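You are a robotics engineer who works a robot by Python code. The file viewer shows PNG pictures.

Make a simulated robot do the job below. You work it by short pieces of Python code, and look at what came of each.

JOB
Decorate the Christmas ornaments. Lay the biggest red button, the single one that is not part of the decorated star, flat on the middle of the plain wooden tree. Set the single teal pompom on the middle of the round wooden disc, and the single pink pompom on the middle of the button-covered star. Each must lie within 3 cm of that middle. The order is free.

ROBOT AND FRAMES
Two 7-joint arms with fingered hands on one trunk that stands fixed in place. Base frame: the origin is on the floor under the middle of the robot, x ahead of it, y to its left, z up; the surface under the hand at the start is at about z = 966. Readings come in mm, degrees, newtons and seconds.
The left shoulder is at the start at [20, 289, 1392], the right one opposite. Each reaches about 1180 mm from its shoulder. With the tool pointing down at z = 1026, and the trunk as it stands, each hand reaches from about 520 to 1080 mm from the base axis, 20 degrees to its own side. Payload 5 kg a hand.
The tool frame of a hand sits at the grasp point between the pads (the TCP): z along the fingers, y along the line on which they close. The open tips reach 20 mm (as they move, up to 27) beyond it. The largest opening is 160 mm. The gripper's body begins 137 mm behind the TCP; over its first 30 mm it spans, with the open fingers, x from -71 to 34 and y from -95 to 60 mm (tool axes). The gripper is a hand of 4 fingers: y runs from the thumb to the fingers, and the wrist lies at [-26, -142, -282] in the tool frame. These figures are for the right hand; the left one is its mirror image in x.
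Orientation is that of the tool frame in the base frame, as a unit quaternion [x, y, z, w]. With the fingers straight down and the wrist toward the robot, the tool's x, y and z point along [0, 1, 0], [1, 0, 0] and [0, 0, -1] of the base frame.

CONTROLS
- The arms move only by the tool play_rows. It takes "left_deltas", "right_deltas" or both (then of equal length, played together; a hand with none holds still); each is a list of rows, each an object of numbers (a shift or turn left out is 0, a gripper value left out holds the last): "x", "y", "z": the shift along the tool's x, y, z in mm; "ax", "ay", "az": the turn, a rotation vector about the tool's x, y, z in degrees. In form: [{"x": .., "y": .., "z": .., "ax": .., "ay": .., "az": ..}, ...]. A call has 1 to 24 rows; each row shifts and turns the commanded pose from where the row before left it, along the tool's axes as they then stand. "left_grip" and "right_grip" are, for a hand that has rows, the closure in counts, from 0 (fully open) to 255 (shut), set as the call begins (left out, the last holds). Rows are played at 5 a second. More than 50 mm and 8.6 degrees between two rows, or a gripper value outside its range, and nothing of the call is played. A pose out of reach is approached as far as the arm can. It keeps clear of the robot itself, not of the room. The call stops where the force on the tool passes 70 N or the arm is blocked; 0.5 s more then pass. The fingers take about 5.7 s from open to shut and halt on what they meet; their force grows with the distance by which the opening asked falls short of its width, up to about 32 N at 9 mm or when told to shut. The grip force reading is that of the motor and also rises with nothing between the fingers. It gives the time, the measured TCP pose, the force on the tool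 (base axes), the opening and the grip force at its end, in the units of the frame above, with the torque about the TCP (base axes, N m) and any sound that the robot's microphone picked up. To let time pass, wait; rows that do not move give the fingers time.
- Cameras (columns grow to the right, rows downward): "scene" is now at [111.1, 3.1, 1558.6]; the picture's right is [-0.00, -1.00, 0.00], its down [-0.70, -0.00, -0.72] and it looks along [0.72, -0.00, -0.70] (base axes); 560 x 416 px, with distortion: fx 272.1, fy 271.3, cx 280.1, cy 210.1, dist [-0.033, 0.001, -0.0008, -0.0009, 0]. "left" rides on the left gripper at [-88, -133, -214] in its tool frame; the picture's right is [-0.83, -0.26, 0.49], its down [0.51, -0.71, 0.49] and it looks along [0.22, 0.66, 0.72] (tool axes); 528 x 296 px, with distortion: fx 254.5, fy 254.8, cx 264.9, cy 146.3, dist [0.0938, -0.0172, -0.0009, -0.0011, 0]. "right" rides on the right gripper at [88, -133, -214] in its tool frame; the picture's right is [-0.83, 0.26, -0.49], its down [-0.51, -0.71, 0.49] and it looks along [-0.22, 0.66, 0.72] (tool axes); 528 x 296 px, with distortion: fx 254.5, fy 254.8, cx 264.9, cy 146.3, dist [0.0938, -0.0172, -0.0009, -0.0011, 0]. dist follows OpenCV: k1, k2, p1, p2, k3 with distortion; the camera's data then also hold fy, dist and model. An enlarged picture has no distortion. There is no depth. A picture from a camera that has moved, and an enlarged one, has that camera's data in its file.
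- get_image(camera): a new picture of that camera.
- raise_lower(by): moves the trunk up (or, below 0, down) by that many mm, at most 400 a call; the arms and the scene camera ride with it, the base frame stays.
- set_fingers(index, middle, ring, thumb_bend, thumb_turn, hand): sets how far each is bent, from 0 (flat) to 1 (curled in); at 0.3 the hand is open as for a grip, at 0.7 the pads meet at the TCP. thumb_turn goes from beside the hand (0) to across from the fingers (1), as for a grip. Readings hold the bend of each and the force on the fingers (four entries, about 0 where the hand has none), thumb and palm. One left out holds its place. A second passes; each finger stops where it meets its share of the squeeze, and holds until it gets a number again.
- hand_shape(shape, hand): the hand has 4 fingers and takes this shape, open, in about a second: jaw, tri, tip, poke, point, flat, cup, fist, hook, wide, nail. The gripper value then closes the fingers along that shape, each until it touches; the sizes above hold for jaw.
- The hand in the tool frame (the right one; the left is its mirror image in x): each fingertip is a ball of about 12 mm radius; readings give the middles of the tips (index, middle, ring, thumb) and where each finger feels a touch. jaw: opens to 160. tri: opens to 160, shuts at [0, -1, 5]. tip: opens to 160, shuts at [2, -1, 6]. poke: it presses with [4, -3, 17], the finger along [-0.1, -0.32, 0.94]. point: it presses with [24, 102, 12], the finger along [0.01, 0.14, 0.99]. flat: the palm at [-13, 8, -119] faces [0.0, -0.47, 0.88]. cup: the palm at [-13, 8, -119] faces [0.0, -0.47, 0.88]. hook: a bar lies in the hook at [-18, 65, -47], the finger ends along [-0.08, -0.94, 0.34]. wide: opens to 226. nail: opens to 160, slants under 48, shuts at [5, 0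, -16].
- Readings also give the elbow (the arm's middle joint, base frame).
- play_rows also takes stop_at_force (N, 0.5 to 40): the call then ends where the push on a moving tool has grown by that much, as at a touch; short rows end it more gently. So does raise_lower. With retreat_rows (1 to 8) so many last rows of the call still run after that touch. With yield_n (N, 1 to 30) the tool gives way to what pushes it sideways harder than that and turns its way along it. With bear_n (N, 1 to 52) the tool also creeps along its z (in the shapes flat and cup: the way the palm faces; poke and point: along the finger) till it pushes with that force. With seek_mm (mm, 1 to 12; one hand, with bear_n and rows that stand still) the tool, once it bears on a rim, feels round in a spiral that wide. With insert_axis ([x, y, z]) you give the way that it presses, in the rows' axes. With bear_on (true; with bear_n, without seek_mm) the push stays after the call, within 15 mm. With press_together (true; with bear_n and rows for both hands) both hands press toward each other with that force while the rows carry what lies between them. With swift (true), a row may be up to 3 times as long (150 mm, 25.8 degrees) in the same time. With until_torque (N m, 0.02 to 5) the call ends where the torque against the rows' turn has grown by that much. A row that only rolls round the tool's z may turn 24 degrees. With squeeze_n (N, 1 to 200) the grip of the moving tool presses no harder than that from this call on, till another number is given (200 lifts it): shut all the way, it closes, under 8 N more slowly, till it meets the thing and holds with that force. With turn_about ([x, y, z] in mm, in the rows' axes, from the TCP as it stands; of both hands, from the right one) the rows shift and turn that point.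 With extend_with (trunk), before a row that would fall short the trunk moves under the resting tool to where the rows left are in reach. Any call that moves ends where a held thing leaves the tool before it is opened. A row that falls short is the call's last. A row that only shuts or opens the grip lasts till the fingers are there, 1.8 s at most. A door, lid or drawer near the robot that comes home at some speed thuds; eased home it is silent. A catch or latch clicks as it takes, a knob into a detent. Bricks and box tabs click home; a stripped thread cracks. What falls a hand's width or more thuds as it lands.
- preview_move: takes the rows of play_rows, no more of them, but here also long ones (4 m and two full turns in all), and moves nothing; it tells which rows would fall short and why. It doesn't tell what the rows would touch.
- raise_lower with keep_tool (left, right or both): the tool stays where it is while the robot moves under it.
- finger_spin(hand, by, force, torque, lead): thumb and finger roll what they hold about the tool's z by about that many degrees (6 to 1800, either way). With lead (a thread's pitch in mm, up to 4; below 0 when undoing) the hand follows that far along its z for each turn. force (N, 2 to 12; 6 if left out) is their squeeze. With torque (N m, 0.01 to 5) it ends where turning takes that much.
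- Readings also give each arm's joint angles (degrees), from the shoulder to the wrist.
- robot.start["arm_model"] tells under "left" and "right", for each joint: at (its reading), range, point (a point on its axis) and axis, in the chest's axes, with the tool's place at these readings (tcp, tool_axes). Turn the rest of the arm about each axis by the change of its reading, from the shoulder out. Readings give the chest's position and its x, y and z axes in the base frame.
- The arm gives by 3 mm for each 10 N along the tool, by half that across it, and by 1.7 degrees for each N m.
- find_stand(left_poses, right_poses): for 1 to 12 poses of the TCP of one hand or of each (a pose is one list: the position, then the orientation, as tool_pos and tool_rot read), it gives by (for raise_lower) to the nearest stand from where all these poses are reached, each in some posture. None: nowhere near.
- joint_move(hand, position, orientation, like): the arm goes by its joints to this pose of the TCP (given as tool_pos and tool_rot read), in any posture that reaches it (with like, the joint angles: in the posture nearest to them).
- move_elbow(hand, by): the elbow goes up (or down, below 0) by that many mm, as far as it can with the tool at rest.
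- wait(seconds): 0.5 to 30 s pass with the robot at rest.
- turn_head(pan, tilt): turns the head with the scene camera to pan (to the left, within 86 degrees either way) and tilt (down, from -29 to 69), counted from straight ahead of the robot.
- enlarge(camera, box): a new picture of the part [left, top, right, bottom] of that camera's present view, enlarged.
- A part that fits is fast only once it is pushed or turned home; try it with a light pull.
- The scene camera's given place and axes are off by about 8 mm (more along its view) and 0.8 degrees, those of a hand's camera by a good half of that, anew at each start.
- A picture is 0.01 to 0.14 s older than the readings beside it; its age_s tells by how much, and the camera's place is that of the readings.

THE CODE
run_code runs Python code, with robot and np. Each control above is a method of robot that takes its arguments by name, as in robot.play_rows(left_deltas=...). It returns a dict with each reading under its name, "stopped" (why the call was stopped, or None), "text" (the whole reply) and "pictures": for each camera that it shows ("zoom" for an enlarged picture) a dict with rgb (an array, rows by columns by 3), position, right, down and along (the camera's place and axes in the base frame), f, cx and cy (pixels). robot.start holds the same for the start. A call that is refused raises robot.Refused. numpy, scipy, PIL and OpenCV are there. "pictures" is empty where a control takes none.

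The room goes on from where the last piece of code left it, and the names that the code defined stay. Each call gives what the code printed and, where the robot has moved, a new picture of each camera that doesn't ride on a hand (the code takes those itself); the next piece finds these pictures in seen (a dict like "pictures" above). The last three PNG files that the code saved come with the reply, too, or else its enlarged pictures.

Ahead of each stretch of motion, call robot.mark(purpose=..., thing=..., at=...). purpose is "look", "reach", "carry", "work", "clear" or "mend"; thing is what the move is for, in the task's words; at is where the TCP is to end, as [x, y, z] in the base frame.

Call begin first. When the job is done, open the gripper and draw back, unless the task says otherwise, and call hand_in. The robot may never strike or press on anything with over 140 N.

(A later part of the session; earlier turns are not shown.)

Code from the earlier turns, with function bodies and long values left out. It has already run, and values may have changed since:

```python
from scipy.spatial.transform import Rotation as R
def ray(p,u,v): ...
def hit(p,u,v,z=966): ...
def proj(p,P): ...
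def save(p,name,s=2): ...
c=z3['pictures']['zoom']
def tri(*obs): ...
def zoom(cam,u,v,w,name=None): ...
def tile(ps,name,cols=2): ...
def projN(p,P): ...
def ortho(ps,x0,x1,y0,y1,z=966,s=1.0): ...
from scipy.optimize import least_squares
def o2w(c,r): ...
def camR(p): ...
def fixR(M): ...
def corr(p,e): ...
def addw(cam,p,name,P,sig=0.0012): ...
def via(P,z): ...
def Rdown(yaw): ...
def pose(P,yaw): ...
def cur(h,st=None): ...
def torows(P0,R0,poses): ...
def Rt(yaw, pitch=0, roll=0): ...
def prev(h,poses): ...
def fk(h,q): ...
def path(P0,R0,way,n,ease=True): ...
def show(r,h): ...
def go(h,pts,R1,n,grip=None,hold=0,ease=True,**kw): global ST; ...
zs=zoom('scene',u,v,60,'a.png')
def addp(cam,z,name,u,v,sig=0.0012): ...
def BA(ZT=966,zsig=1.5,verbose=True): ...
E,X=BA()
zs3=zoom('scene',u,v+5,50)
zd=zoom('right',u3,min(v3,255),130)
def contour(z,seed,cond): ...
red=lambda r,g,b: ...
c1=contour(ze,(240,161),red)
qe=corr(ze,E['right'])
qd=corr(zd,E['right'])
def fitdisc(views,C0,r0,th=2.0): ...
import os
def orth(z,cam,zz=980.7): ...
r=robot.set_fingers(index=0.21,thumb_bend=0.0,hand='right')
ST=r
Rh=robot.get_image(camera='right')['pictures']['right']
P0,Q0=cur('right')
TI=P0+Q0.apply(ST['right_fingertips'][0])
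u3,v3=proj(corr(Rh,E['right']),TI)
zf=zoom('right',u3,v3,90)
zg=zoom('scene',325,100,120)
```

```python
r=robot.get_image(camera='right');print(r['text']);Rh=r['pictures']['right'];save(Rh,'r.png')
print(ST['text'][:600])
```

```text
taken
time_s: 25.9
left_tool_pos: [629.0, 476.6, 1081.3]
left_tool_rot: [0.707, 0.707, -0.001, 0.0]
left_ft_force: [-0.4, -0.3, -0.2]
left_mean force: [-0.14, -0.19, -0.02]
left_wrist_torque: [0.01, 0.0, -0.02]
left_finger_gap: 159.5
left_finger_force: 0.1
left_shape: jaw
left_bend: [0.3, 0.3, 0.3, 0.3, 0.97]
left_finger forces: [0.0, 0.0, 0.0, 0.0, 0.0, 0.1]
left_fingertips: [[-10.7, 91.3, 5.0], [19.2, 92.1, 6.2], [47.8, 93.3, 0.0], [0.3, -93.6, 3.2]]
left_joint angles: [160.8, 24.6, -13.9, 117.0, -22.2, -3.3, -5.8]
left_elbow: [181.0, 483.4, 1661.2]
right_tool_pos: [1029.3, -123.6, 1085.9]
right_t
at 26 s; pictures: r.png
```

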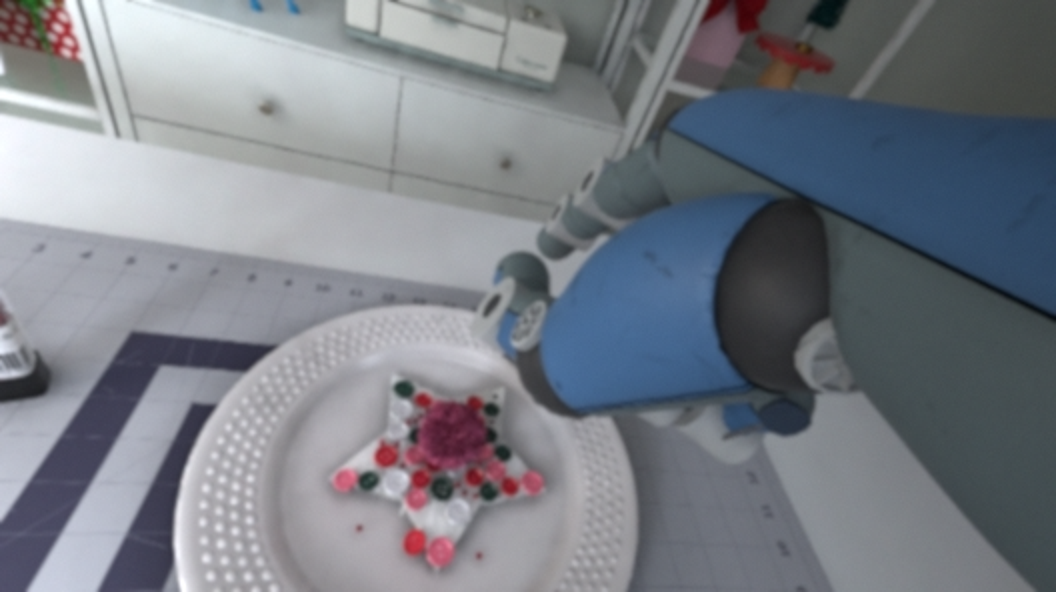

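```python
print(ST['text'][560:])
r=robot.wait(seconds=1.0);ST=r;show(r,'right')
```

```text
ol_pos: [1029.3, -123.6, 1085.9]
right_tool_rot: [0.794, 0.588, 0.156, -0.018]
right_ft_force: [0.6, -0.6, -0.5]
right_mean force: [-0.1, -0.08, 0.27]
right_wrist_torque: [-0.04, -0.01, 0.01]
right_finger_gap: 60.5
right_finger_force: 0.0
right_shape: fingers
right_bend: [0.26, 1.0, 1.0, 0.94, 0.84]
right_finger forces: [0.0, 0.1, 0.0, 0.1, 0.0, 0.0]
right_fingertips: [[16.0, 104.1, -1.3], [-16.5, -11.7, -90.2], [-43.3, -14.9, -98.4], [34.7, 35.2, -27.4]]
right_joint angles: [112.5, 6.8, 38.3, 52.0, 100.7, 32.4, -105.4]
right_elbow: [441.0, -320.9, 1436.8]
trunk travel left (down, up): [-293.0, 397.0]
chest position: [10.9, 2.2, 1291.2]
chest axes: [[1.0, 0.0, -0.0085], [0.0, 1.0, -0.0019], [0.0085, 0.0019, 1.0]]
head pan, tilt: [-0.1, 43.9]
t 26.9 stopped None
  tool_pos [1029.3, -123.5, 1085.9]
  tool_rot [0.794, 0.588, 0.156, -0.018]
  ft_force [0.1, 0.3, -0.9]
  finger_gap 74.4
  finger_force 0.1
  bend [0.25, 1.0, 1.0, 0.89, 0.84]
  finger forces [0.0, 0.1, 0.0, 0.0, 0.1, 0.0]
  fingertips [[13.7, 106.1, -0.8], [-16.5, -11.7, -90.2], [-43.3, -14.9, -98.4], [37.3, 21.4, -14.8]]
  joint angles [112.5, 6.8, 38.4, 52.0, 100.7, 32.4, -105.5]
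at 27 s; pictures: scene
```

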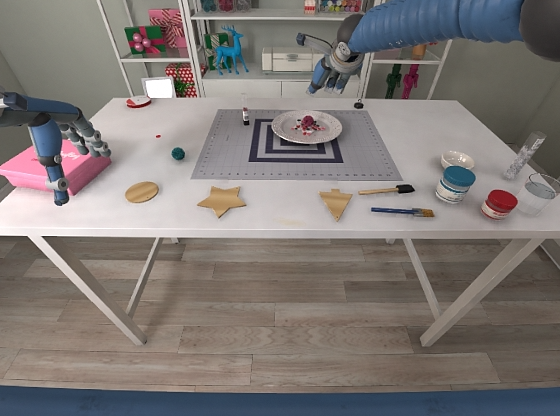

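```python
Qm=Rt(-11,5,0);CP=np.array([1006.5,-87,981.])
T=CP+[0,0,12+45]-Qm.apply([12,120,-7])
robot.mark(purpose='mend',thing='small red button of the decorated star',at=T.tolist())
P0,Q0=cur('right')
r=go('right',[[T[0]+15,T[1]-5,1085],T],Qm,16)
r=robot.wait(seconds=9);ST=r;show(r,'right')
Rh=robot.get_image(camera='right')['pictures']['right'];save(Rh,'r.png')
zg=zoom('scene',305,125,100);save(zg,'b.png',2)
```

```text
t 31.5 stopped None
  tool_pos [887.2, -77.1, 1020.8]
  tool_rot [0.772, 0.634, 0.031, 0.034]
  ft_force [-0.2, 0.6, 0.5]
  finger_gap 149.7
  finger_force 0.1
  bend [0.31, 1.0, 1.0, 0.34, 0.84]
  finger forces [0.1, 0.0, 0.1, 0.1, 0.0, 0.0]
  fingertips [[11.3, 89.9, 6.4], [-16.5, -11.7, -90.2], [-43.3, -14.9, -98.4], [37.8, -72.1, 6.0]]
  joint angles [122.7, 0.0, 30.1, 76.3, 92.7, 36.9, -90.7]
t 40.5 stopped None
  tool_pos [887.1, -76.5, 1019.4]
  tool_rot [0.772, 0.634, 0.031, 0.034]
  ft_force [0.7, 0.4, 0.4]
  finger_gap 186.9
  finger_force 0.1
  bend [0.29, 1.0, 1.0, 0.33, 0.83]
  finger forces [0.0, 0.1, 0.0, 0.0, 0.0, 0.0]
  fingertips [[12.0, 91.8, 4.8], [-16.5, -11.7, -90.2], [-43.3, -14.9, -98.4], [34.8, -108.0, -3.7]]
  joint angles [122.7, 0.1, 30.1, 76.2, 92.7, 36.8, -90.7]
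at 41 s; pictures: scene, r.png, b.png
```

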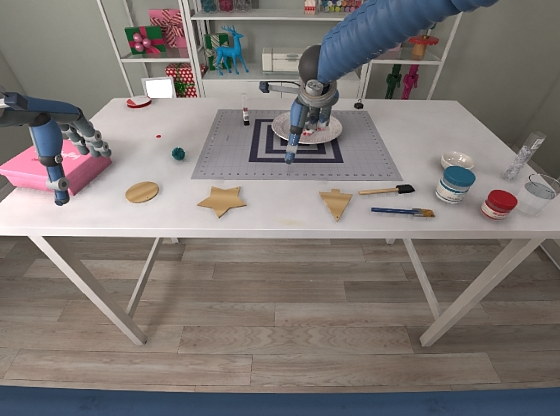

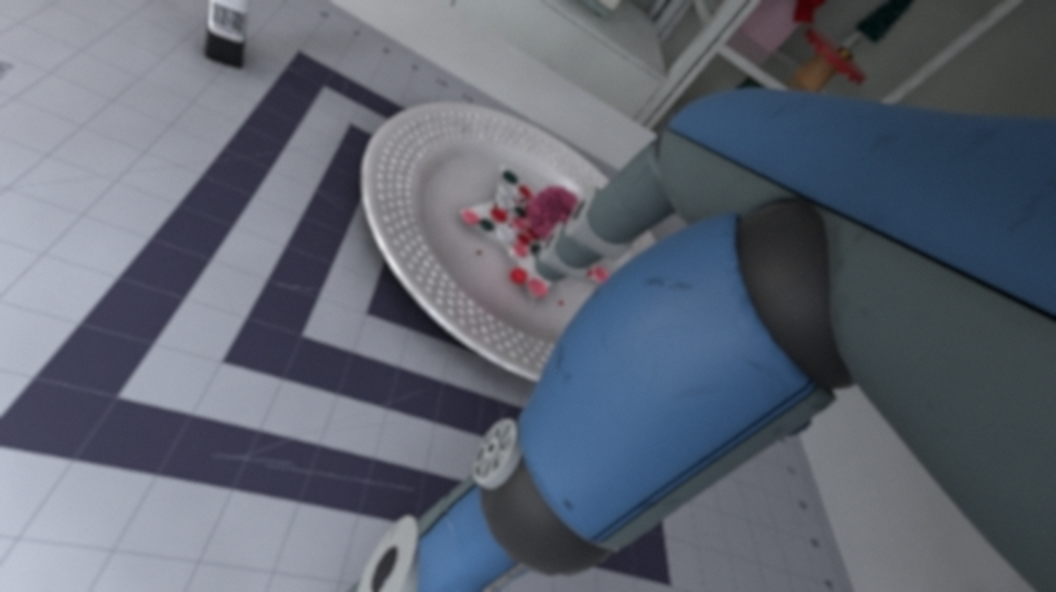

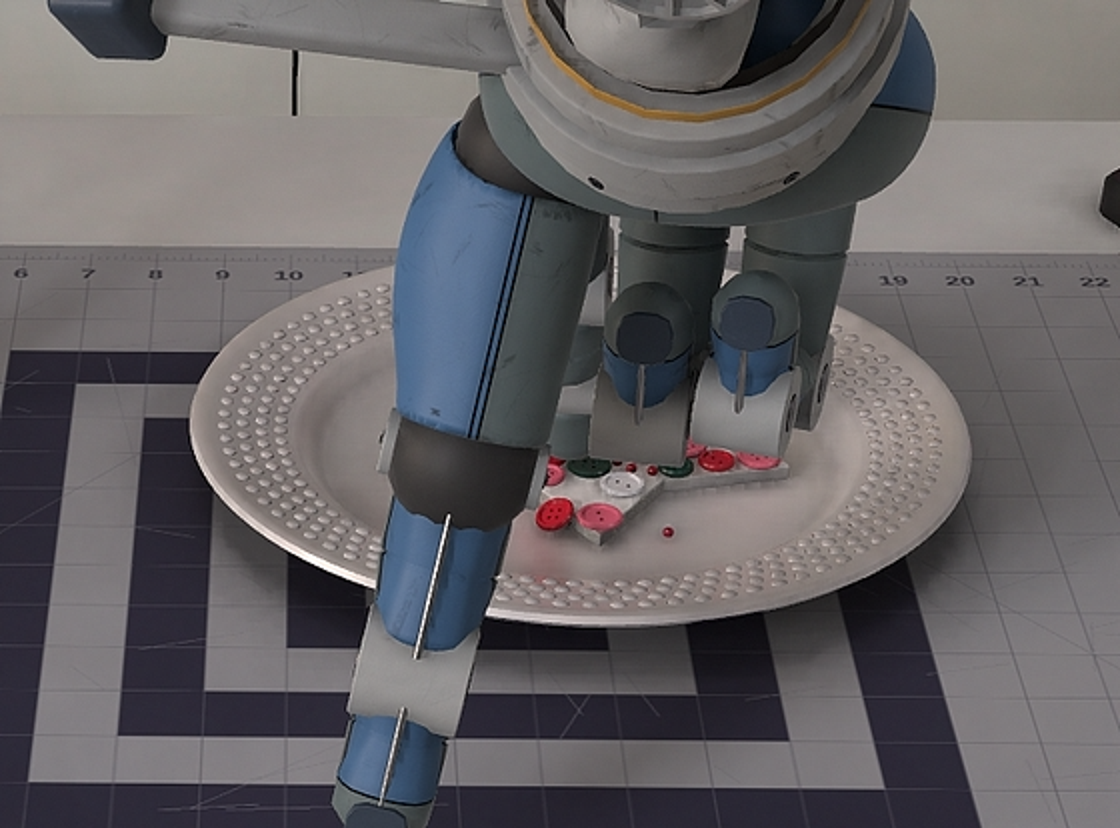

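```python
print(ST['right_shape'])
r=robot.set_fingers(index=0.2,thumb_turn=0.45,hand='right');ST=r;show(r,'right')
r=robot.wait(seconds=2);ST=r;show(r,'right')
Rh=robot.get_image(camera='right')['pictures']['right'];save(Rh,'r.png')
zg=zoom('scene',305,125,100);save(zg,'b.png',2)
```

```text
fingers
t 41.9 stopped None
  tool_pos [887.1, -76.5, 1019.4]
  tool_rot [0.772, 0.634, 0.031, 0.034]
  ft_force [0.0, -0.6, -0.4]
  finger_gap 197.6
  finger_force 0.1
  bend [0.28, 1.0, 1.0, 0.29, 0.79]
  finger forces [0.0, 0.1, 0.0, 0.0, 0.0, 0.0]
  fingertips [[12.4, 98.2, 2.9], [-16.5, -11.7, -90.2], [-43.3, -14.9, -98.4], [43.8, -111.7, -6.4]]
  joint angles [122.7, 0.1, 30.1, 76.2, 92.7, 36.8, -90.7]
t 43.9 stopped None
  tool_pos [887.1, -76.4, 1019.3]
  tool_rot [0.772, 0.634, 0.031, 0.034]
  ft_force [-0.7, -0.1, 0.3]
  finger_gap 203.3
  finger_force 0.0
  bend [0.26, 1.0, 1.0, 0.28, 0.73]
  finger forces [0.0, 0.0, 0.0, 0.1, 0.1, 0.1]
  fingertips [[12.4, 99.8, 2.0], [-16.5, -11.7, -90.2], [-43.3, -14.9, -98.4], [59.8, -112.0, -11.8]]
  joint angles [122.7, 0.1, 30.1, 76.2, 92.7, 36.8, -90.7]
at 44 s; pictures: scene, r.png, b.png
```

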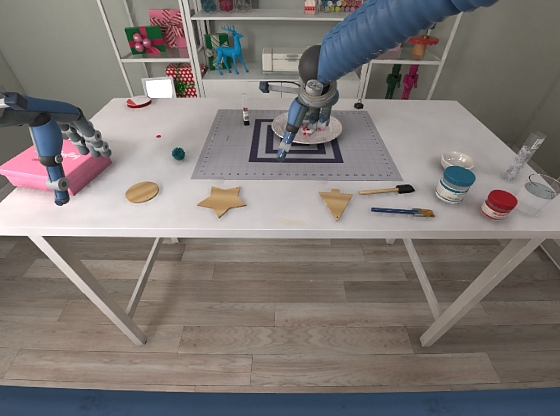

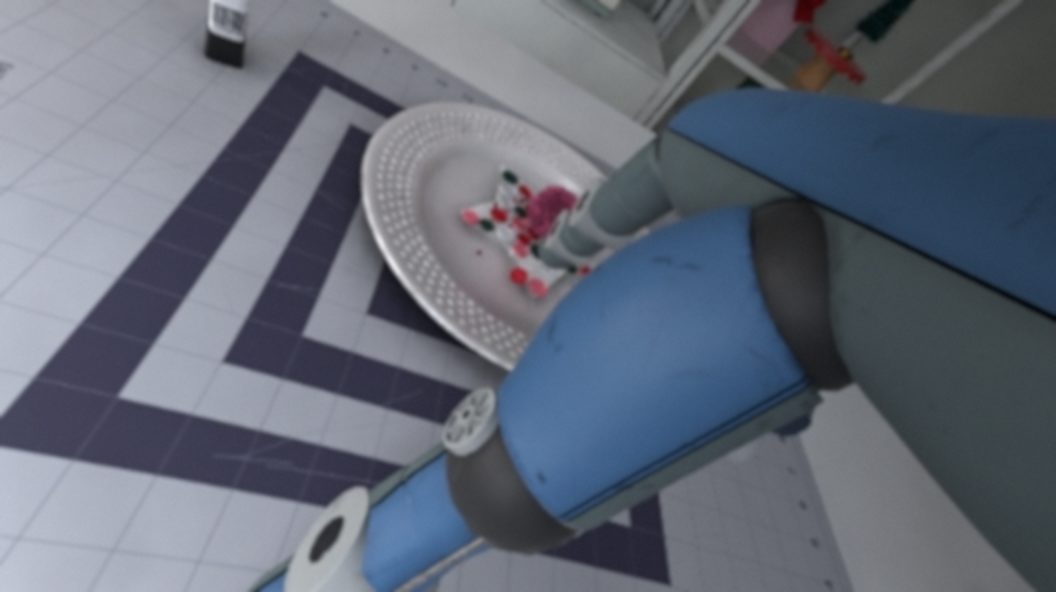

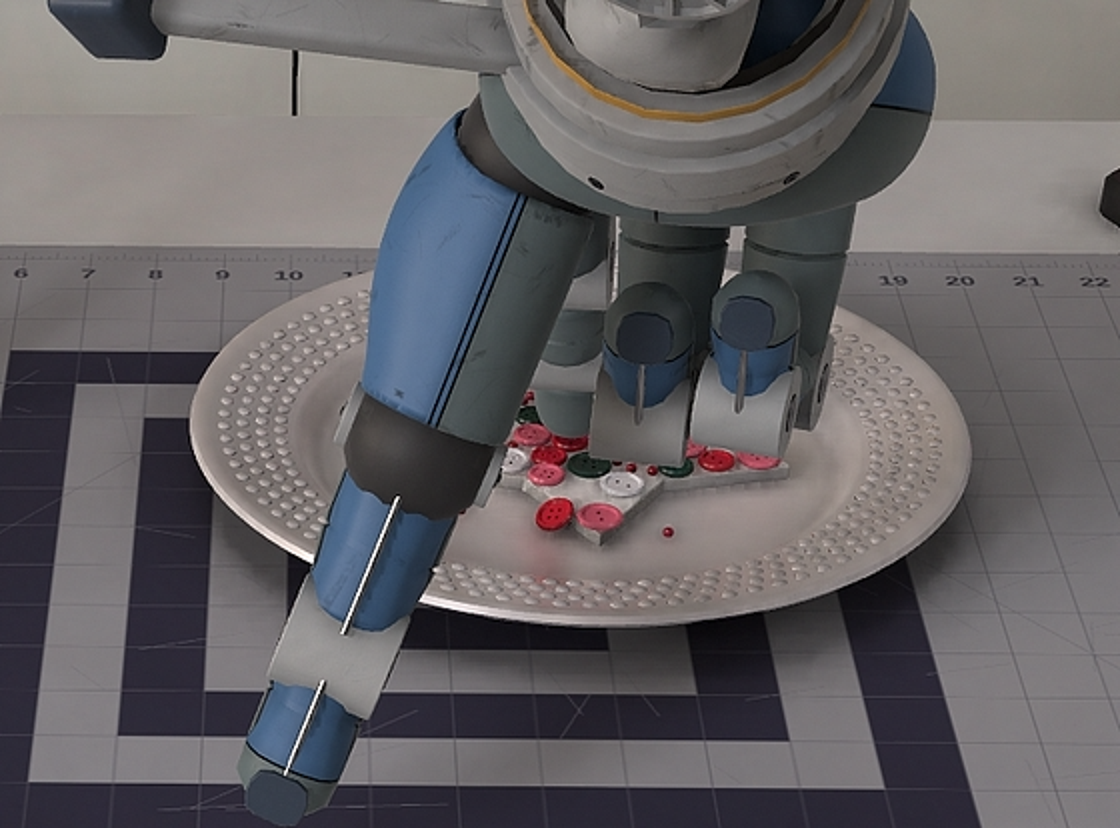

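```python
r=robot.set_fingers(index=0.2,thumb_turn=0.62,hand='right');ST=r
last=np.array(r['right_fingertips'])
for i in range(5):
    r=robot.wait(seconds=2);ST=r;now=np.array(r['right_fingertips']);print(r['time_s'],r['right_bend'],now[0],now[3])
    if np.abs(now-last).max()<0.6: break
    last=now
Rh=robot.get_image(camera='right')['pictures']['right'];save(Rh,'r.png')
zg=zoom('scene',305,125,100);save(zg,'b.png',2)
```

```text
47.3 [0.26, 1.0, 1.0, 0.24, 0.64] [12.4 99.8  2. ] [  83.2 -113.4  -21.6]
49.3 [0.26, 1.0, 1.0, 0.11, 0.6] [12.4 99.8  2. ] [  90.7 -118.2  -31.1]
51.3 [0.26, 1.0, 1.0, 0.15, 0.6] [12.4 99.8  2. ] [  92.8 -116.5  -31.2]
53.3 [0.26, 1.0, 1.0, 0.16, 0.6] [12.4 99.8  2. ] [  92.9 -113.4  -30.3]
55.3 [0.26, 1.0, 1.0, 0.19, 0.6] [12.4 99.8  2. ] [  92.4 -113.1  -28.4]
at 55 s; pictures: scene, r.png, b.png
```

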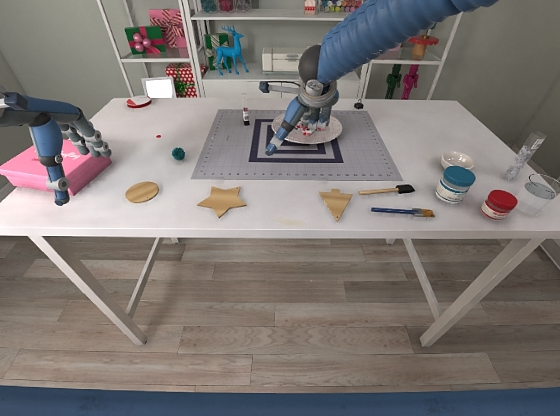

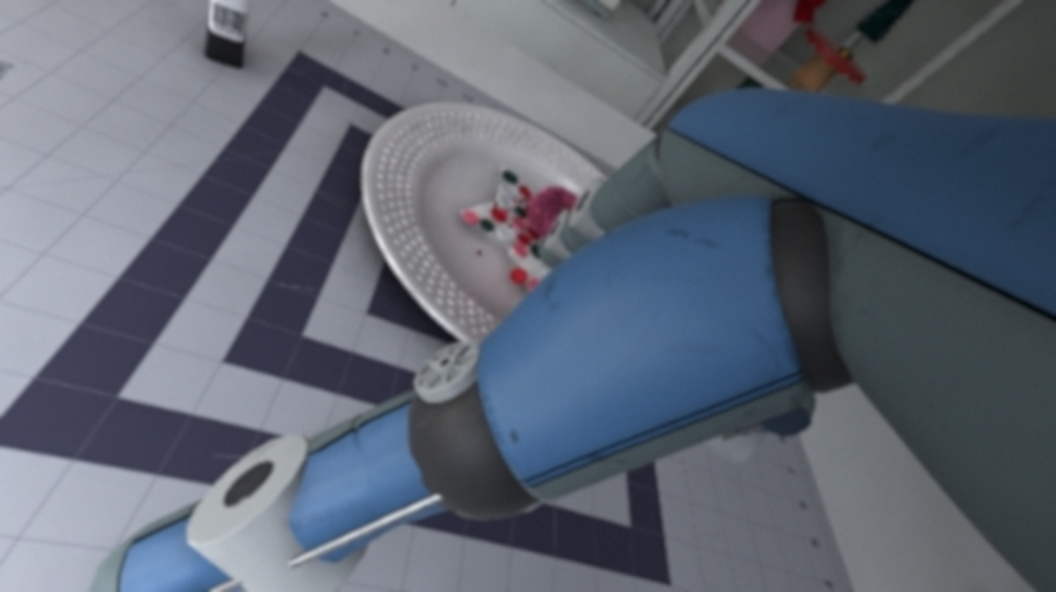

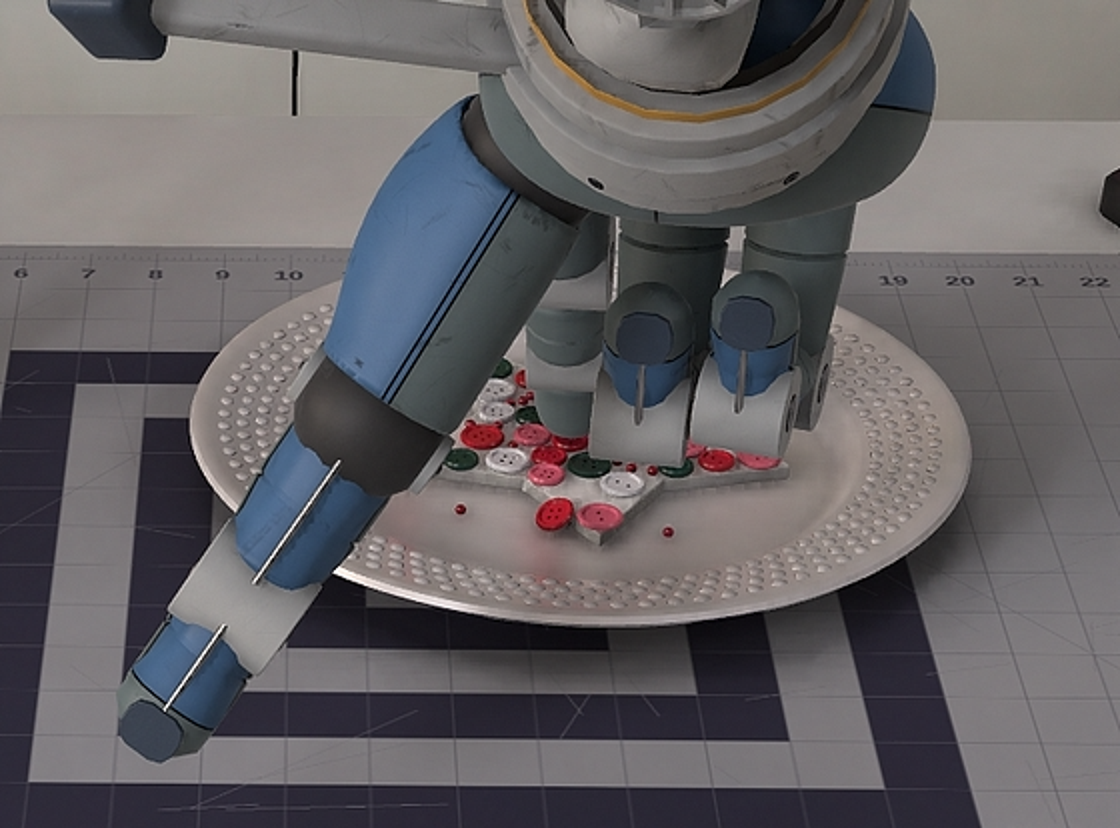

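```python
def toolray(q,u,v,P,Q):
    o,d=ray(q,u,v);return Q.inv().apply(o-P),Q.inv().apply(d)
Pold,Qold=np.array([1029.3,-123.6,1085.9]),R.from_quat([0.794,0.588,0.156,-0.018])
qf=corr(zf,E['right'])
for nm,(u,v),xs in(('ball',(280,150),(16,13)),('dip',(282,66.5),(29,26))):
    o,d=toolray(qf,u,v,Pold,Qold)
    for x in xs: print(nm,o+d*(x-o[0])/d[0])
P0,Q0=cur('right');qg=corr(zg,E['scene'])
o,d=toolray(qg,318,230,P0,Q0);print('mid knuckle tangent',[o+d*(y-o[1])/d[1] for y in(0,20,40,60)])
o,d=toolray(qg,402,214,P0,Q0);print('ring PIP tangent',[o+d*(y-o[1])/d[1] for y in(20,40,60)])
qh=corr(Rh,E['right'])
rimS=[(191,420),(215,490),(500,617),(600,625),(750,605),(900,545),(970,455),(935,370),(380,268),(260,322)]
rimH=[(362,175),(375,135),(440,102),(530,122),(385,250),(440,318)]
def f(x): return [np.linalg.norm(hit(q,u/2,v/2,x[2])[:2]-x[:2])-x[3] for q,l in((qg,rimS),(qh,rimH)) for u,v in l]
s=least_squares(f,[1050,-95,990,130]);print('rim',s.x,np.round(s.fun,1))
TI=P0+Q0.apply(ST['right_fingertips'][0]);print(TI)
u,v=proj(qh,[1000,-85,1000]);zh=zoom('right',u,v,80);zi=zoom('scene',306,131,46)
print(proj(corr(zh,E['right']),TI),proj(corr(zi,E['scene']),TI))
save(zh,'a.png',2);save(zi,'b.png',2)
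```

```text
ball [ 16.   94.5 -11.1]
ball [ 13.  104.9  -2. ]
dip [ 29.   86.3 -35.7]
dip [ 26.   98.9 -25.7]
mid knuckle tangent [array([-17.5,   0. , -42.9]), array([-16.2,  20. , -30. ]), array([-14.8,  40. , -17.2]), array([-13.4,  60. ,  -4.4])]
ring PIP tangent [array([-62.4,  20. , -45.6]), array([-62.2,  40. , -33.2]), array([-62. ,  60. , -20.7])]
rim [1058.9  -94.8  983.9  132.5] [-0.7  0.3  2.2  2.6 -1.5 -2.9 -0.4  0.   0.9 -2.  -0.2 -1.6 -1.1  3.4
 -0.1  0.9]
[ 987.1  -83.6 1026.5]
[328.4 111.5] [278.6 115. ]
at 55 s; pictures: a.png, b.png
```

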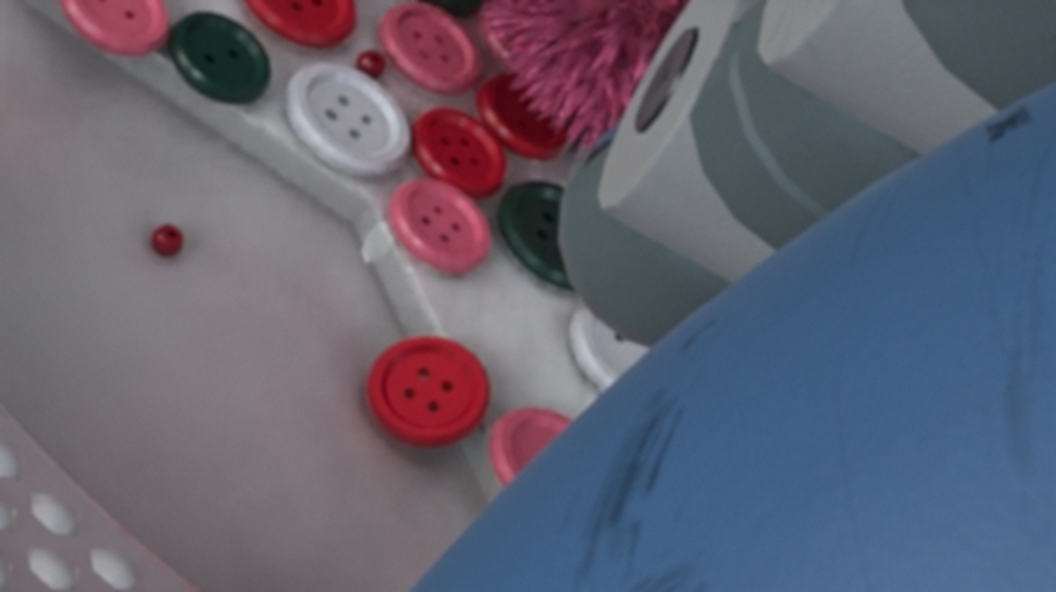

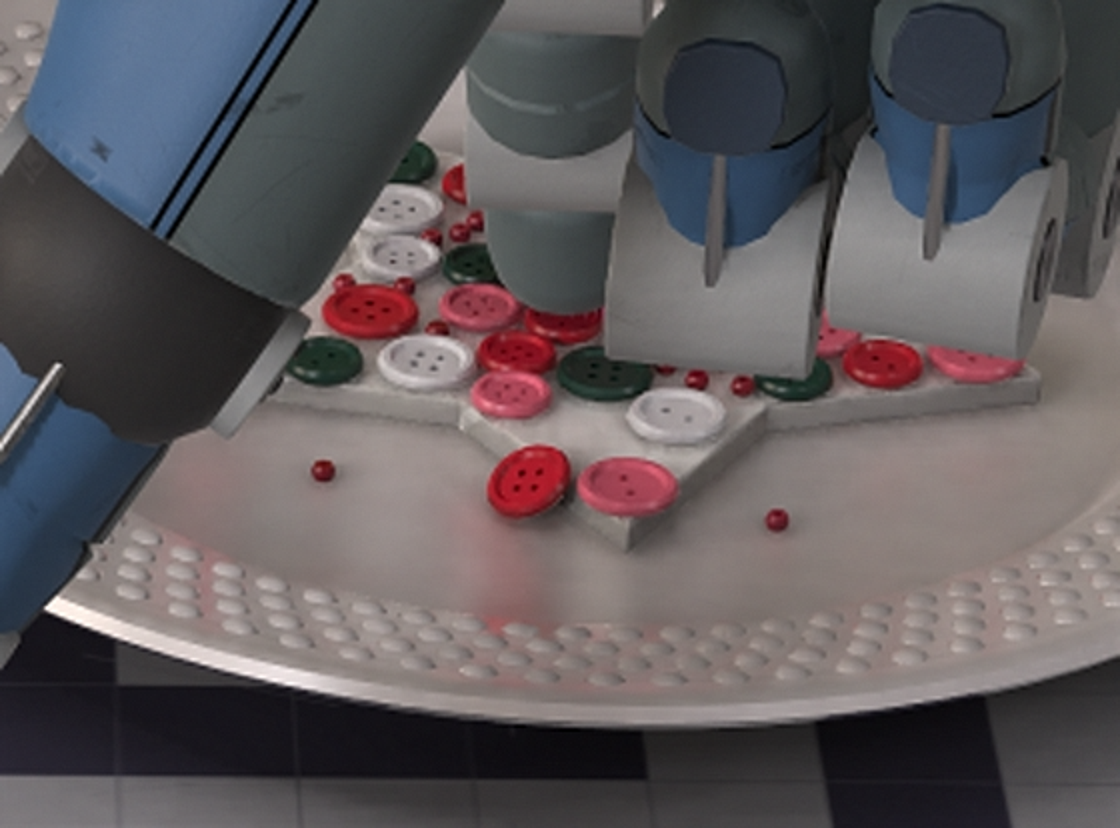

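```python
qh=corr(zh,E['right']);qi=corr(zi,E['scene'])
C,_=tri((qe,239.3,160),(qi,264.2,240),(qh,214.2,195));print('red',C,_)
PK,_=tri((qe,336.5,194),(qi,314,242.5));print('pinktip',PK,_)
PK2,_=tri((qd,228,164.5),(qi,255.5,196),(qh,220.5,112));print('pink2',PK2,_)
print('bead',tri((qe,36,106),(qi,161.5,235.3),(qh,83.5,120.3)))
c3=contour(zh,(214,195),lambda r,g,b:(r>2.2*g)&(r>1.9*b)&(r>50));c4=contour(zi,(264,240),lambda r,g,b:(r>2.2*g)&(r>1.9*b)&(r>50))
cc,nn,rr=fitdisc([(qe,c1),(qh,c3)],C,6.5,1.4);fitdisc([(qi,c4),(qh,c3)],C,6.5,1.4)
print('edge',hit(qe,208,45,978.4),hit(qe,251,108,978.4),hit(qe,325,271,978.4),'| red in qe',hit(qe,239.3,160,C[2]))
up=np.array([0,0,1])-nn[2]*nn;up/=np.linalg.norm(up);print('top rim',C+up*5.6+nn*0.5)
print('tip',hit(qh,337,115,TI[2]),hit(qi,282,118,TI[2]),tri((qh,337,115),(qi,282,118)))
print('red in each',hit(qh,214.2,195,C[2]),hit(qi,264.2,240,C[2]))
```

```text
red [1002.6  -83.   979.5] [1.7, 0.9, 1.3]
pinktip [997.9 -97.  980.4] [1.1, 1.1]
pink2 [1025.1  -81.7  982. ] [1.8, 0.9, 1.3]
bead (array([1010.9,  -52.7,  976.6]), [1.6, 0.9, 1.2])
centre [1000.6  -80.8  985.2] r 6.299990174408733 normal [-0.168, 0.426, 0.889] tilt 27.264735682178515 rms 0.4139117620909322
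centre [1004.9  -83.8  977.4] r 6.346680532129788 normal [-0.214, 0.408, 0.888] tilt 27.42864778450488 rms 0.305146687849225
edge [1020.6  -75.4  978.4] [1011.1  -82.7  978.4] [987.9 -94.9 978.4] | red in qe [1002.9  -81.3  979.5]
top rim [1004.3  -87.4  982.5]
tip [ 987.1  -85.5 1026.5] [ 985.2  -84.5 1026.5] (array([ 986.6,  -85. , 1026.4]), [0.6, 0.6])
red in each [1003.3  -84.4  979.5] [1001.2  -83.5  979.5]
at 55 s; pictures: none, as the robot has not moved
```

```python
P0,Q0=cur('right');tt=np.array(ST['right_fingertips'][0]);TI=P0+Q0.apply(tt)
Qm=Rt(-10,8,2);T=TI+[20.8,-3.8,-27]-Qm.apply(tt)
robot.mark(purpose='mend',thing='small red button of the decorated star',at=(T-[0,0,7]).tolist())
r=go('right',[T+[0,0,15],T],Qm,6,hold=2)
def lookm():
    global zh,zi,qh,qi,TI
    P0,Q0=cur('right');TI=P0+Q0.apply(ST['right_fingertips'][0]);print('tip',TI,'thumb',P0+Q0.apply(ST['right_fingertips'][3]))
    zh=zoom('right',272,128,60);zi=zoom('scene',306,131,24);qh=corr(zh,E['right']);qi=corr(zi,E['scene'])
    print(proj(qh,TI),proj(qi,TI),'scale',qh['f']/np.linalg.norm(TI-qh['position']),qi['f']/((TI-qi['position'])@qi['along']))
    save(zh,'a.png',2);save(zi,'b.png',2)
lookm()
```

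```text
t 57.1 stopped None
  tool_pos [907.9, -83.2, 989.0]
  tool_rot [0.763, 0.644, 0.053, 0.041]
  ft_force [-0.4, -0.1, 0.8]
  finger_gap 221.6
  finger_force 0.0
  bend [0.26, 1.0, 1.0, 0.08, 0.59]
  finger forces [0.0, 0.1, 0.0, 0.1, 0.1, 0.1]
  fingertips [[12.4, 99.8, 2.0], [-16.5, -11.7, -90.2], [-43.3, -14.9, -98.4], [91.8, -119.6, -33.9]]
  joint angles [119.6, -0.5, 27.4, 74.7, 86.0, 32.0, -84.9]
tip [1007.7  -87.8 1000.4] thumb [ 801.8   27.2 1009.5]
[308.1 134.9] [282.6 154.5] scale 7.015373797067016 4.130689351140414
at 57 s; pictures: scene, a.png, b.png
```

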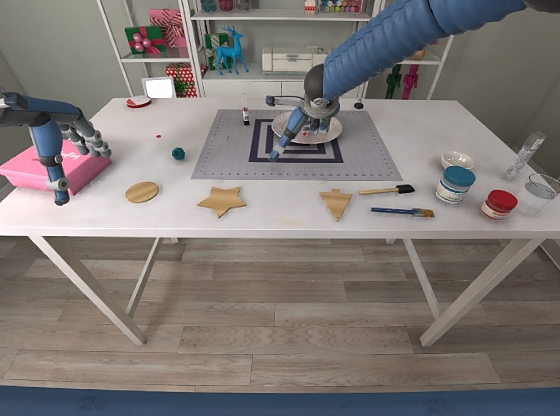

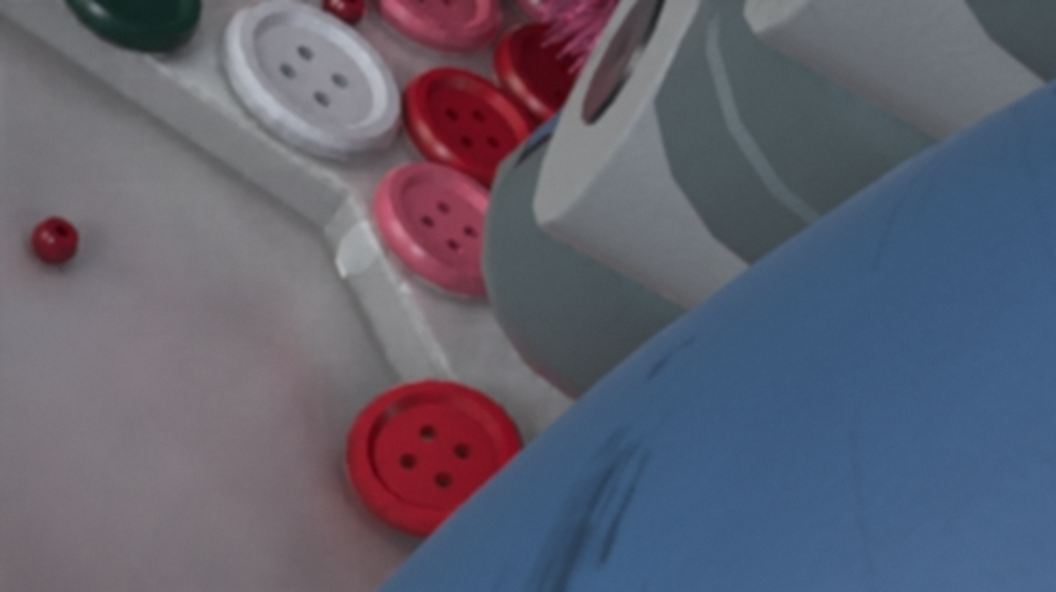

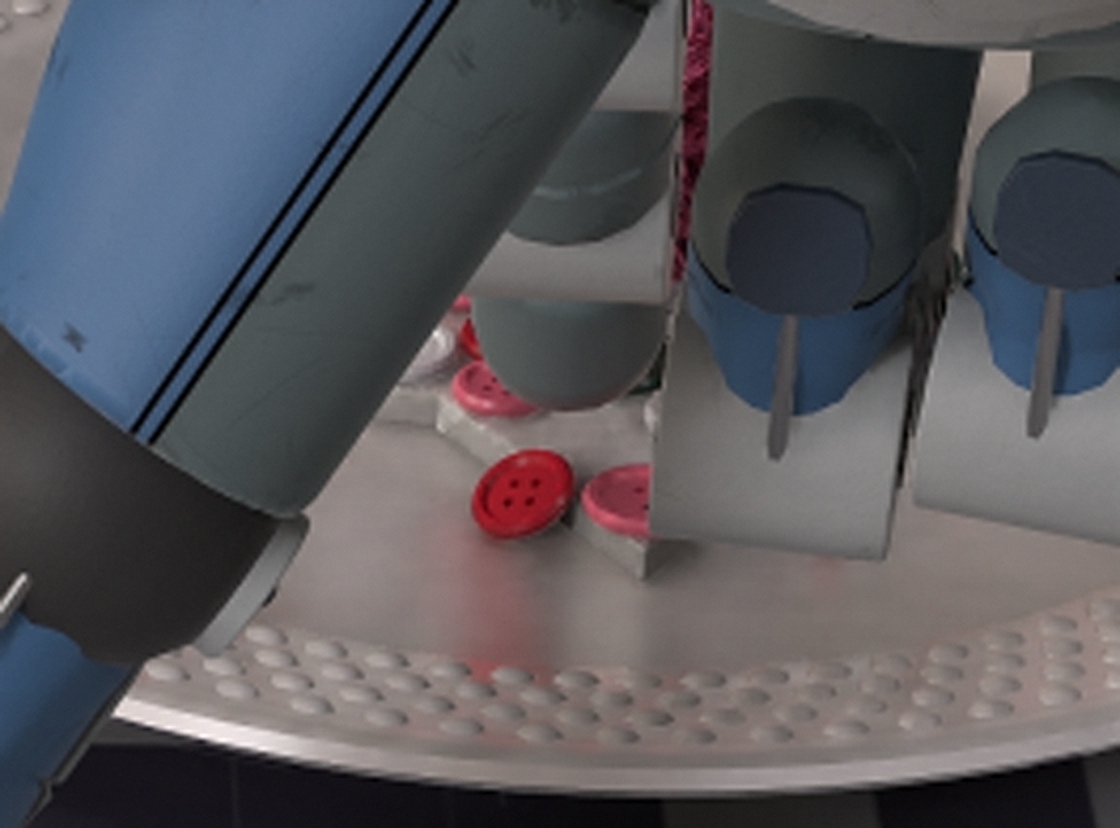

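```python
pts=np.array([(497,175),(483,240),(484,275),(497,320),(525,362),(575,398)])/2
s=least_squares(lambda x:np.linalg.norm(pts-x,axis=1)-82,[325,130]);print(s.x,s.fun)
for dz in(20.5,21.5,22.5):
    print(dz,hit(qh,*s.x,978.8+dz)-hit(qh,217.5,228,978.8),hit(qi,285.5,155.5,978.8+dz)-hit(qi,261.5,246.5,978.8))
```

```text
[322.6 124.7] [ 0.9 -0.8 -0.4  0.1  0.3  0.2]
20.5 [ 6.4 -5.5 20.5] [ 6.8 -4.9 20.5]
21.5 [ 5.  -4.8 21.5] [ 4.8 -4.7 21.5]
22.5 [ 3.6 -4.2 22.5] [ 2.9 -4.5 22.5]
at 57 s; pictures: none, as the robot has not moved
```

```python
P0,Q0=cur('right')
r=go('right',[P0+[-0.8,0.5,-3],P0+[-0.8,0.5,-8.3]],Q0,7,hold=2,stop_at_force=2.0)
print(r.get('right_mean force'),[k for k in r if 'touch' in k and print(k,r[k])])
lookm()
```

```text
t 59.5 stopped None
  tool_pos [907.7, -82.9, 980.0]
  tool_rot [0.762, 0.643, 0.055, 0.044]
  ft_force [1.0, 0.3, 1.7]
  finger_gap 212.4
  finger_force 0.9
  bend [0.29, 1.0, 1.0, 0.13, 0.6]
  finger forces [1.4, 0.0, 0.0, 0.0, 0.1, 0.1]
  fingertips [[11.6, 93.4, 4.4], [-16.5, -11.7, -90.2], [-43.3, -14.9, -98.4], [91.8, -115.9, -29.8]]
  joint angles [119.1, -0.8, 26.8, 74.9, 84.5, 31.6, -83.0]
right_touch [[9.6, 94.5, 15.3], None, None, None]
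[0.32, -0.17, 1.16] []
tip [1001.4  -87.2  988.8] thumb [805.7  27.  996. ]
[298.7 175.9] [278.6 212.2] scale 7.084422486257928 4.114151603200108
at 61 s; pictures: scene, a.png, b.png
```

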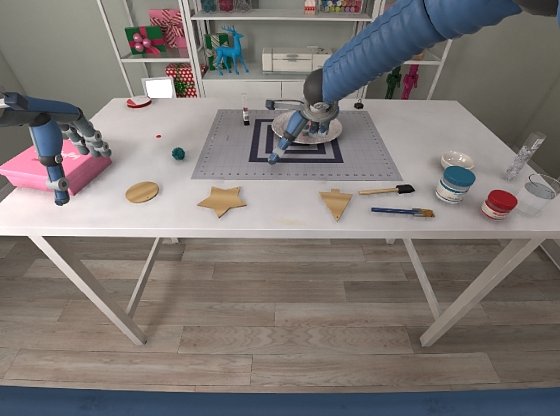

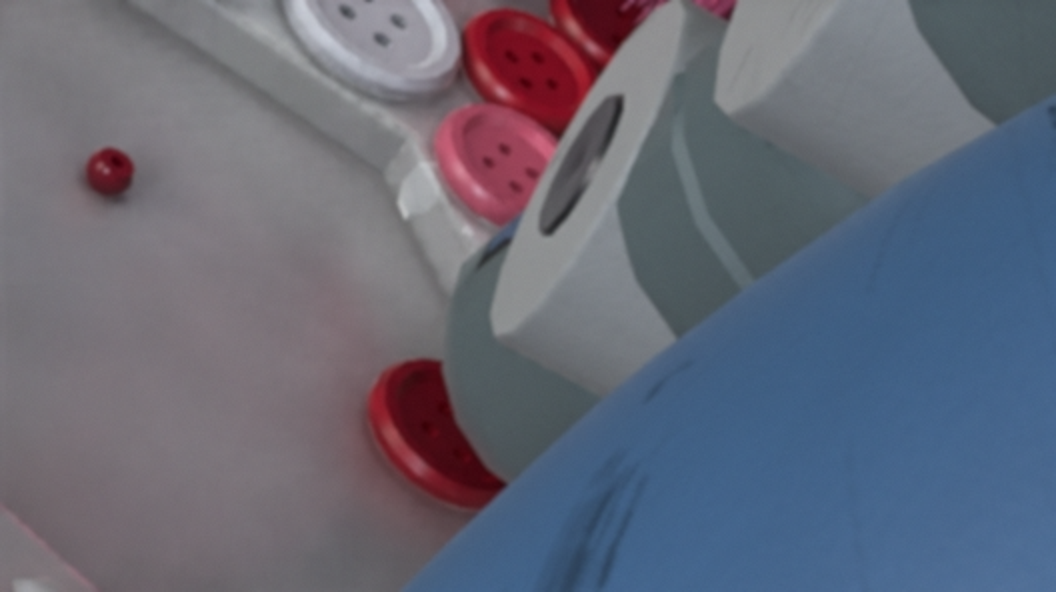

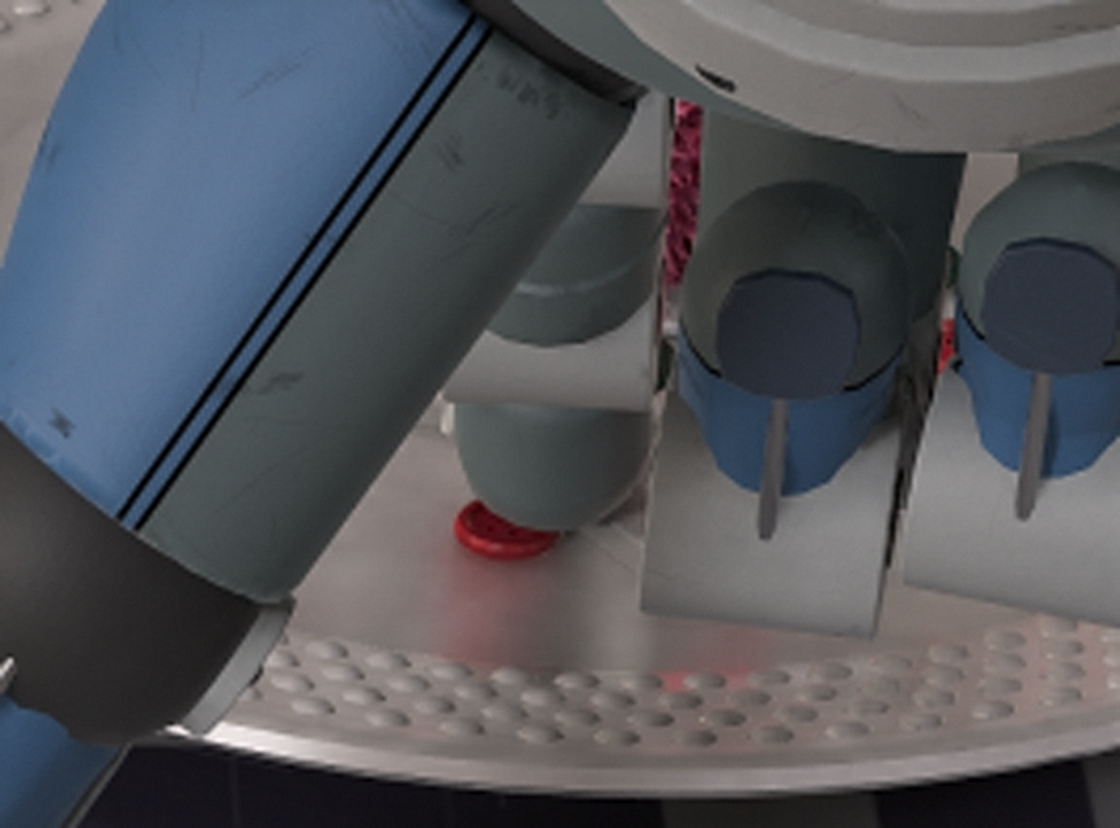

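```python
P0,Q0=cur('right')
robot.mark(purpose='mend',thing='small red button of the decorated star',at=(P0+[0,0,70]).tolist())
r=go('right',[P0+[0,0,70]],Q0,7,hold=1)
Rh=robot.get_image(camera='right')['pictures']['right'];save(Rh,'r.png')
u,v=proj(corr(Rh,E['right']),[1005,-90,978]);zh=zoom('right',u,v,80);zi=zoom('scene',306,131,46)
save(zh,'a.png',2);save(zi,'b.png',2)
```

```text
t 64.0 stopped None
  tool_pos [908.5, -83.9, 1049.4]
  tool_rot [0.763, 0.643, 0.052, 0.04]
  ft_force [0.6, -0.5, 0.4]
  finger_gap 224.3
  finger_force 0.0
  bend [0.23, 1.0, 1.0, 0.18, 0.61]
  finger forces [0.0, 0.0, 0.1, 0.1, 0.0, 0.0]
  fingertips [[13.2, 109.7, -3.7], [-16.5, -11.7, -90.2], [-43.3, -14.9, -98.4], [92.8, -114.3, -29.1]]
  joint angles [123.9, 1.2, 29.9, 75.2, 92.3, 34.6, -92.5]
at 64 s; pictures: scene, r.png, a.png, b.png
```

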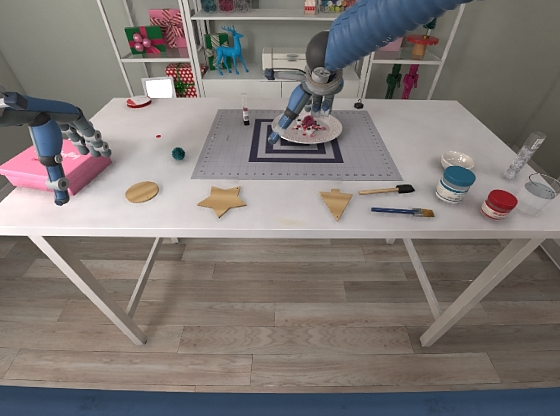

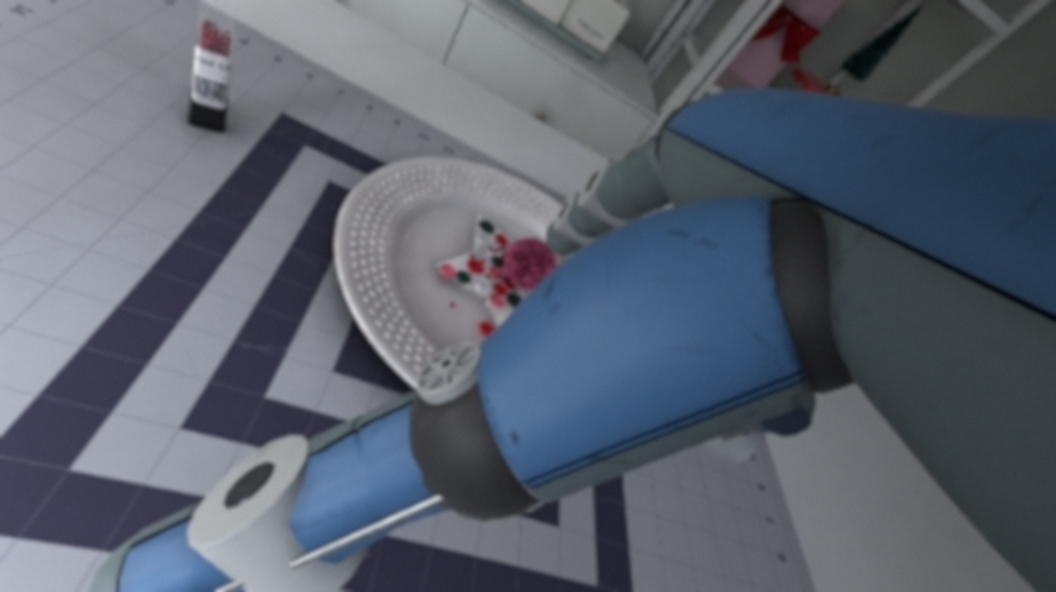

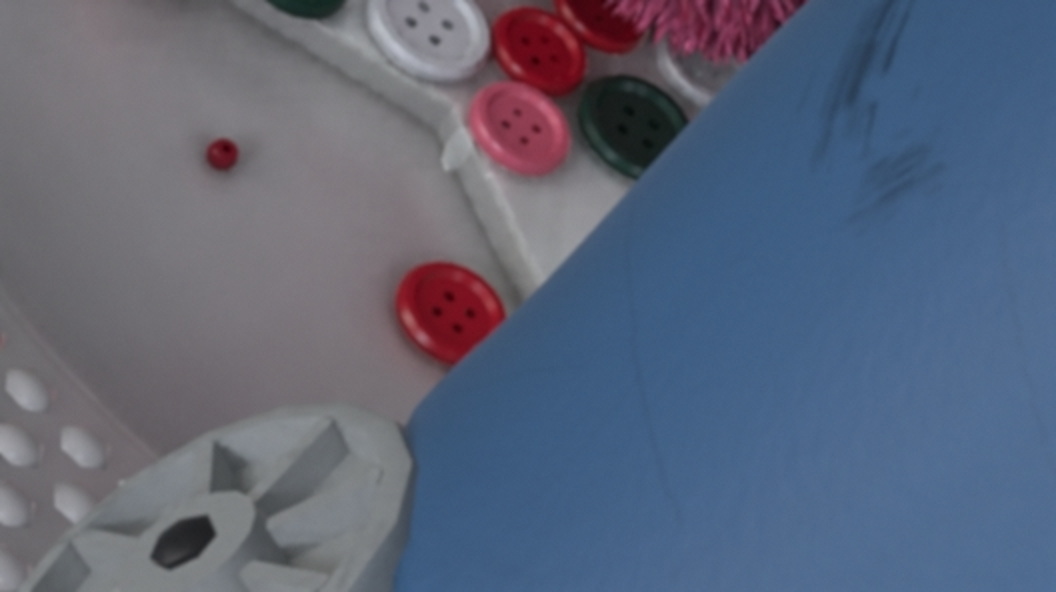

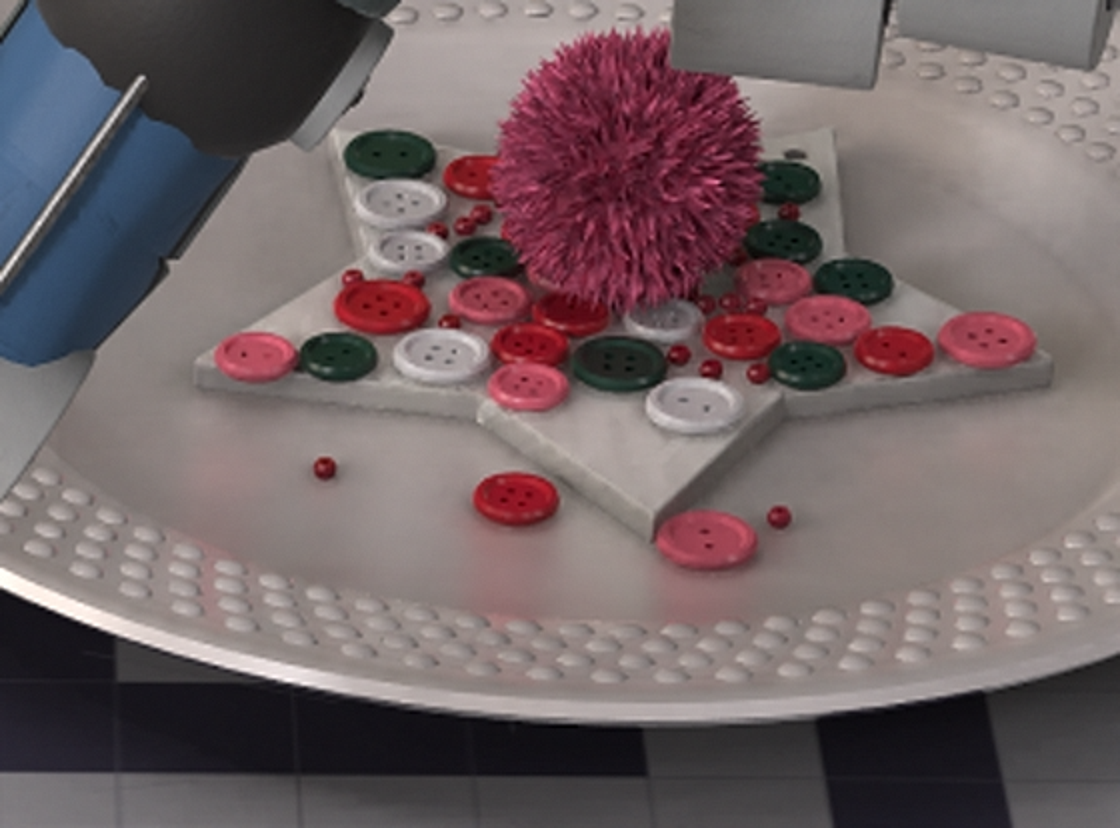

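```python
qi=corr(zi,E['scene']);q0=corr(zs,E['scene'])
for n,a0,a1 in(('red',(270,252),(258,248.5)),('pink',(288,273),(353.5,269))):
    A=hit(q0,*a0,980.5);B=hit(qi,*a1,975.5);print(n,A,B,np.linalg.norm(A-B))
t0=np.array([hit(q0,u,v,978.3) for u,v in[(180,144),(367,147),(443,235),(290,291),(121,234)]])
t1=np.array([hit(qi,u/2,v/2,978.3) for u,v in[(333,128),(834,128),(1052,362),(652,517),(194,364)]]);print(t0.mean(0),t1.mean(0),'pompom',hit(qi,314,84,1000.5))
def orth(z,cam,zz): return {'rgb':ortho([corr(z,E[cam])],975,1045,-125,-60,zz,8)}
tile([orth(zs,'scene',980.5),orth(zi,'scene',975.5)],'a.png')
```

```text
red [1017.8  -91.7  980.5] [1002.5  -82.   975.5] 18.779132838338878
pink [1000.7  -97.7  980.5] [ 990.3 -109.7  975.5] 16.714162515299563
[1059.1  -98.9  978.3] [1061.2 -100.6  978.3] pompom [1058.7 -101.2 1000.5]
at 64 s; pictures: a.png
```

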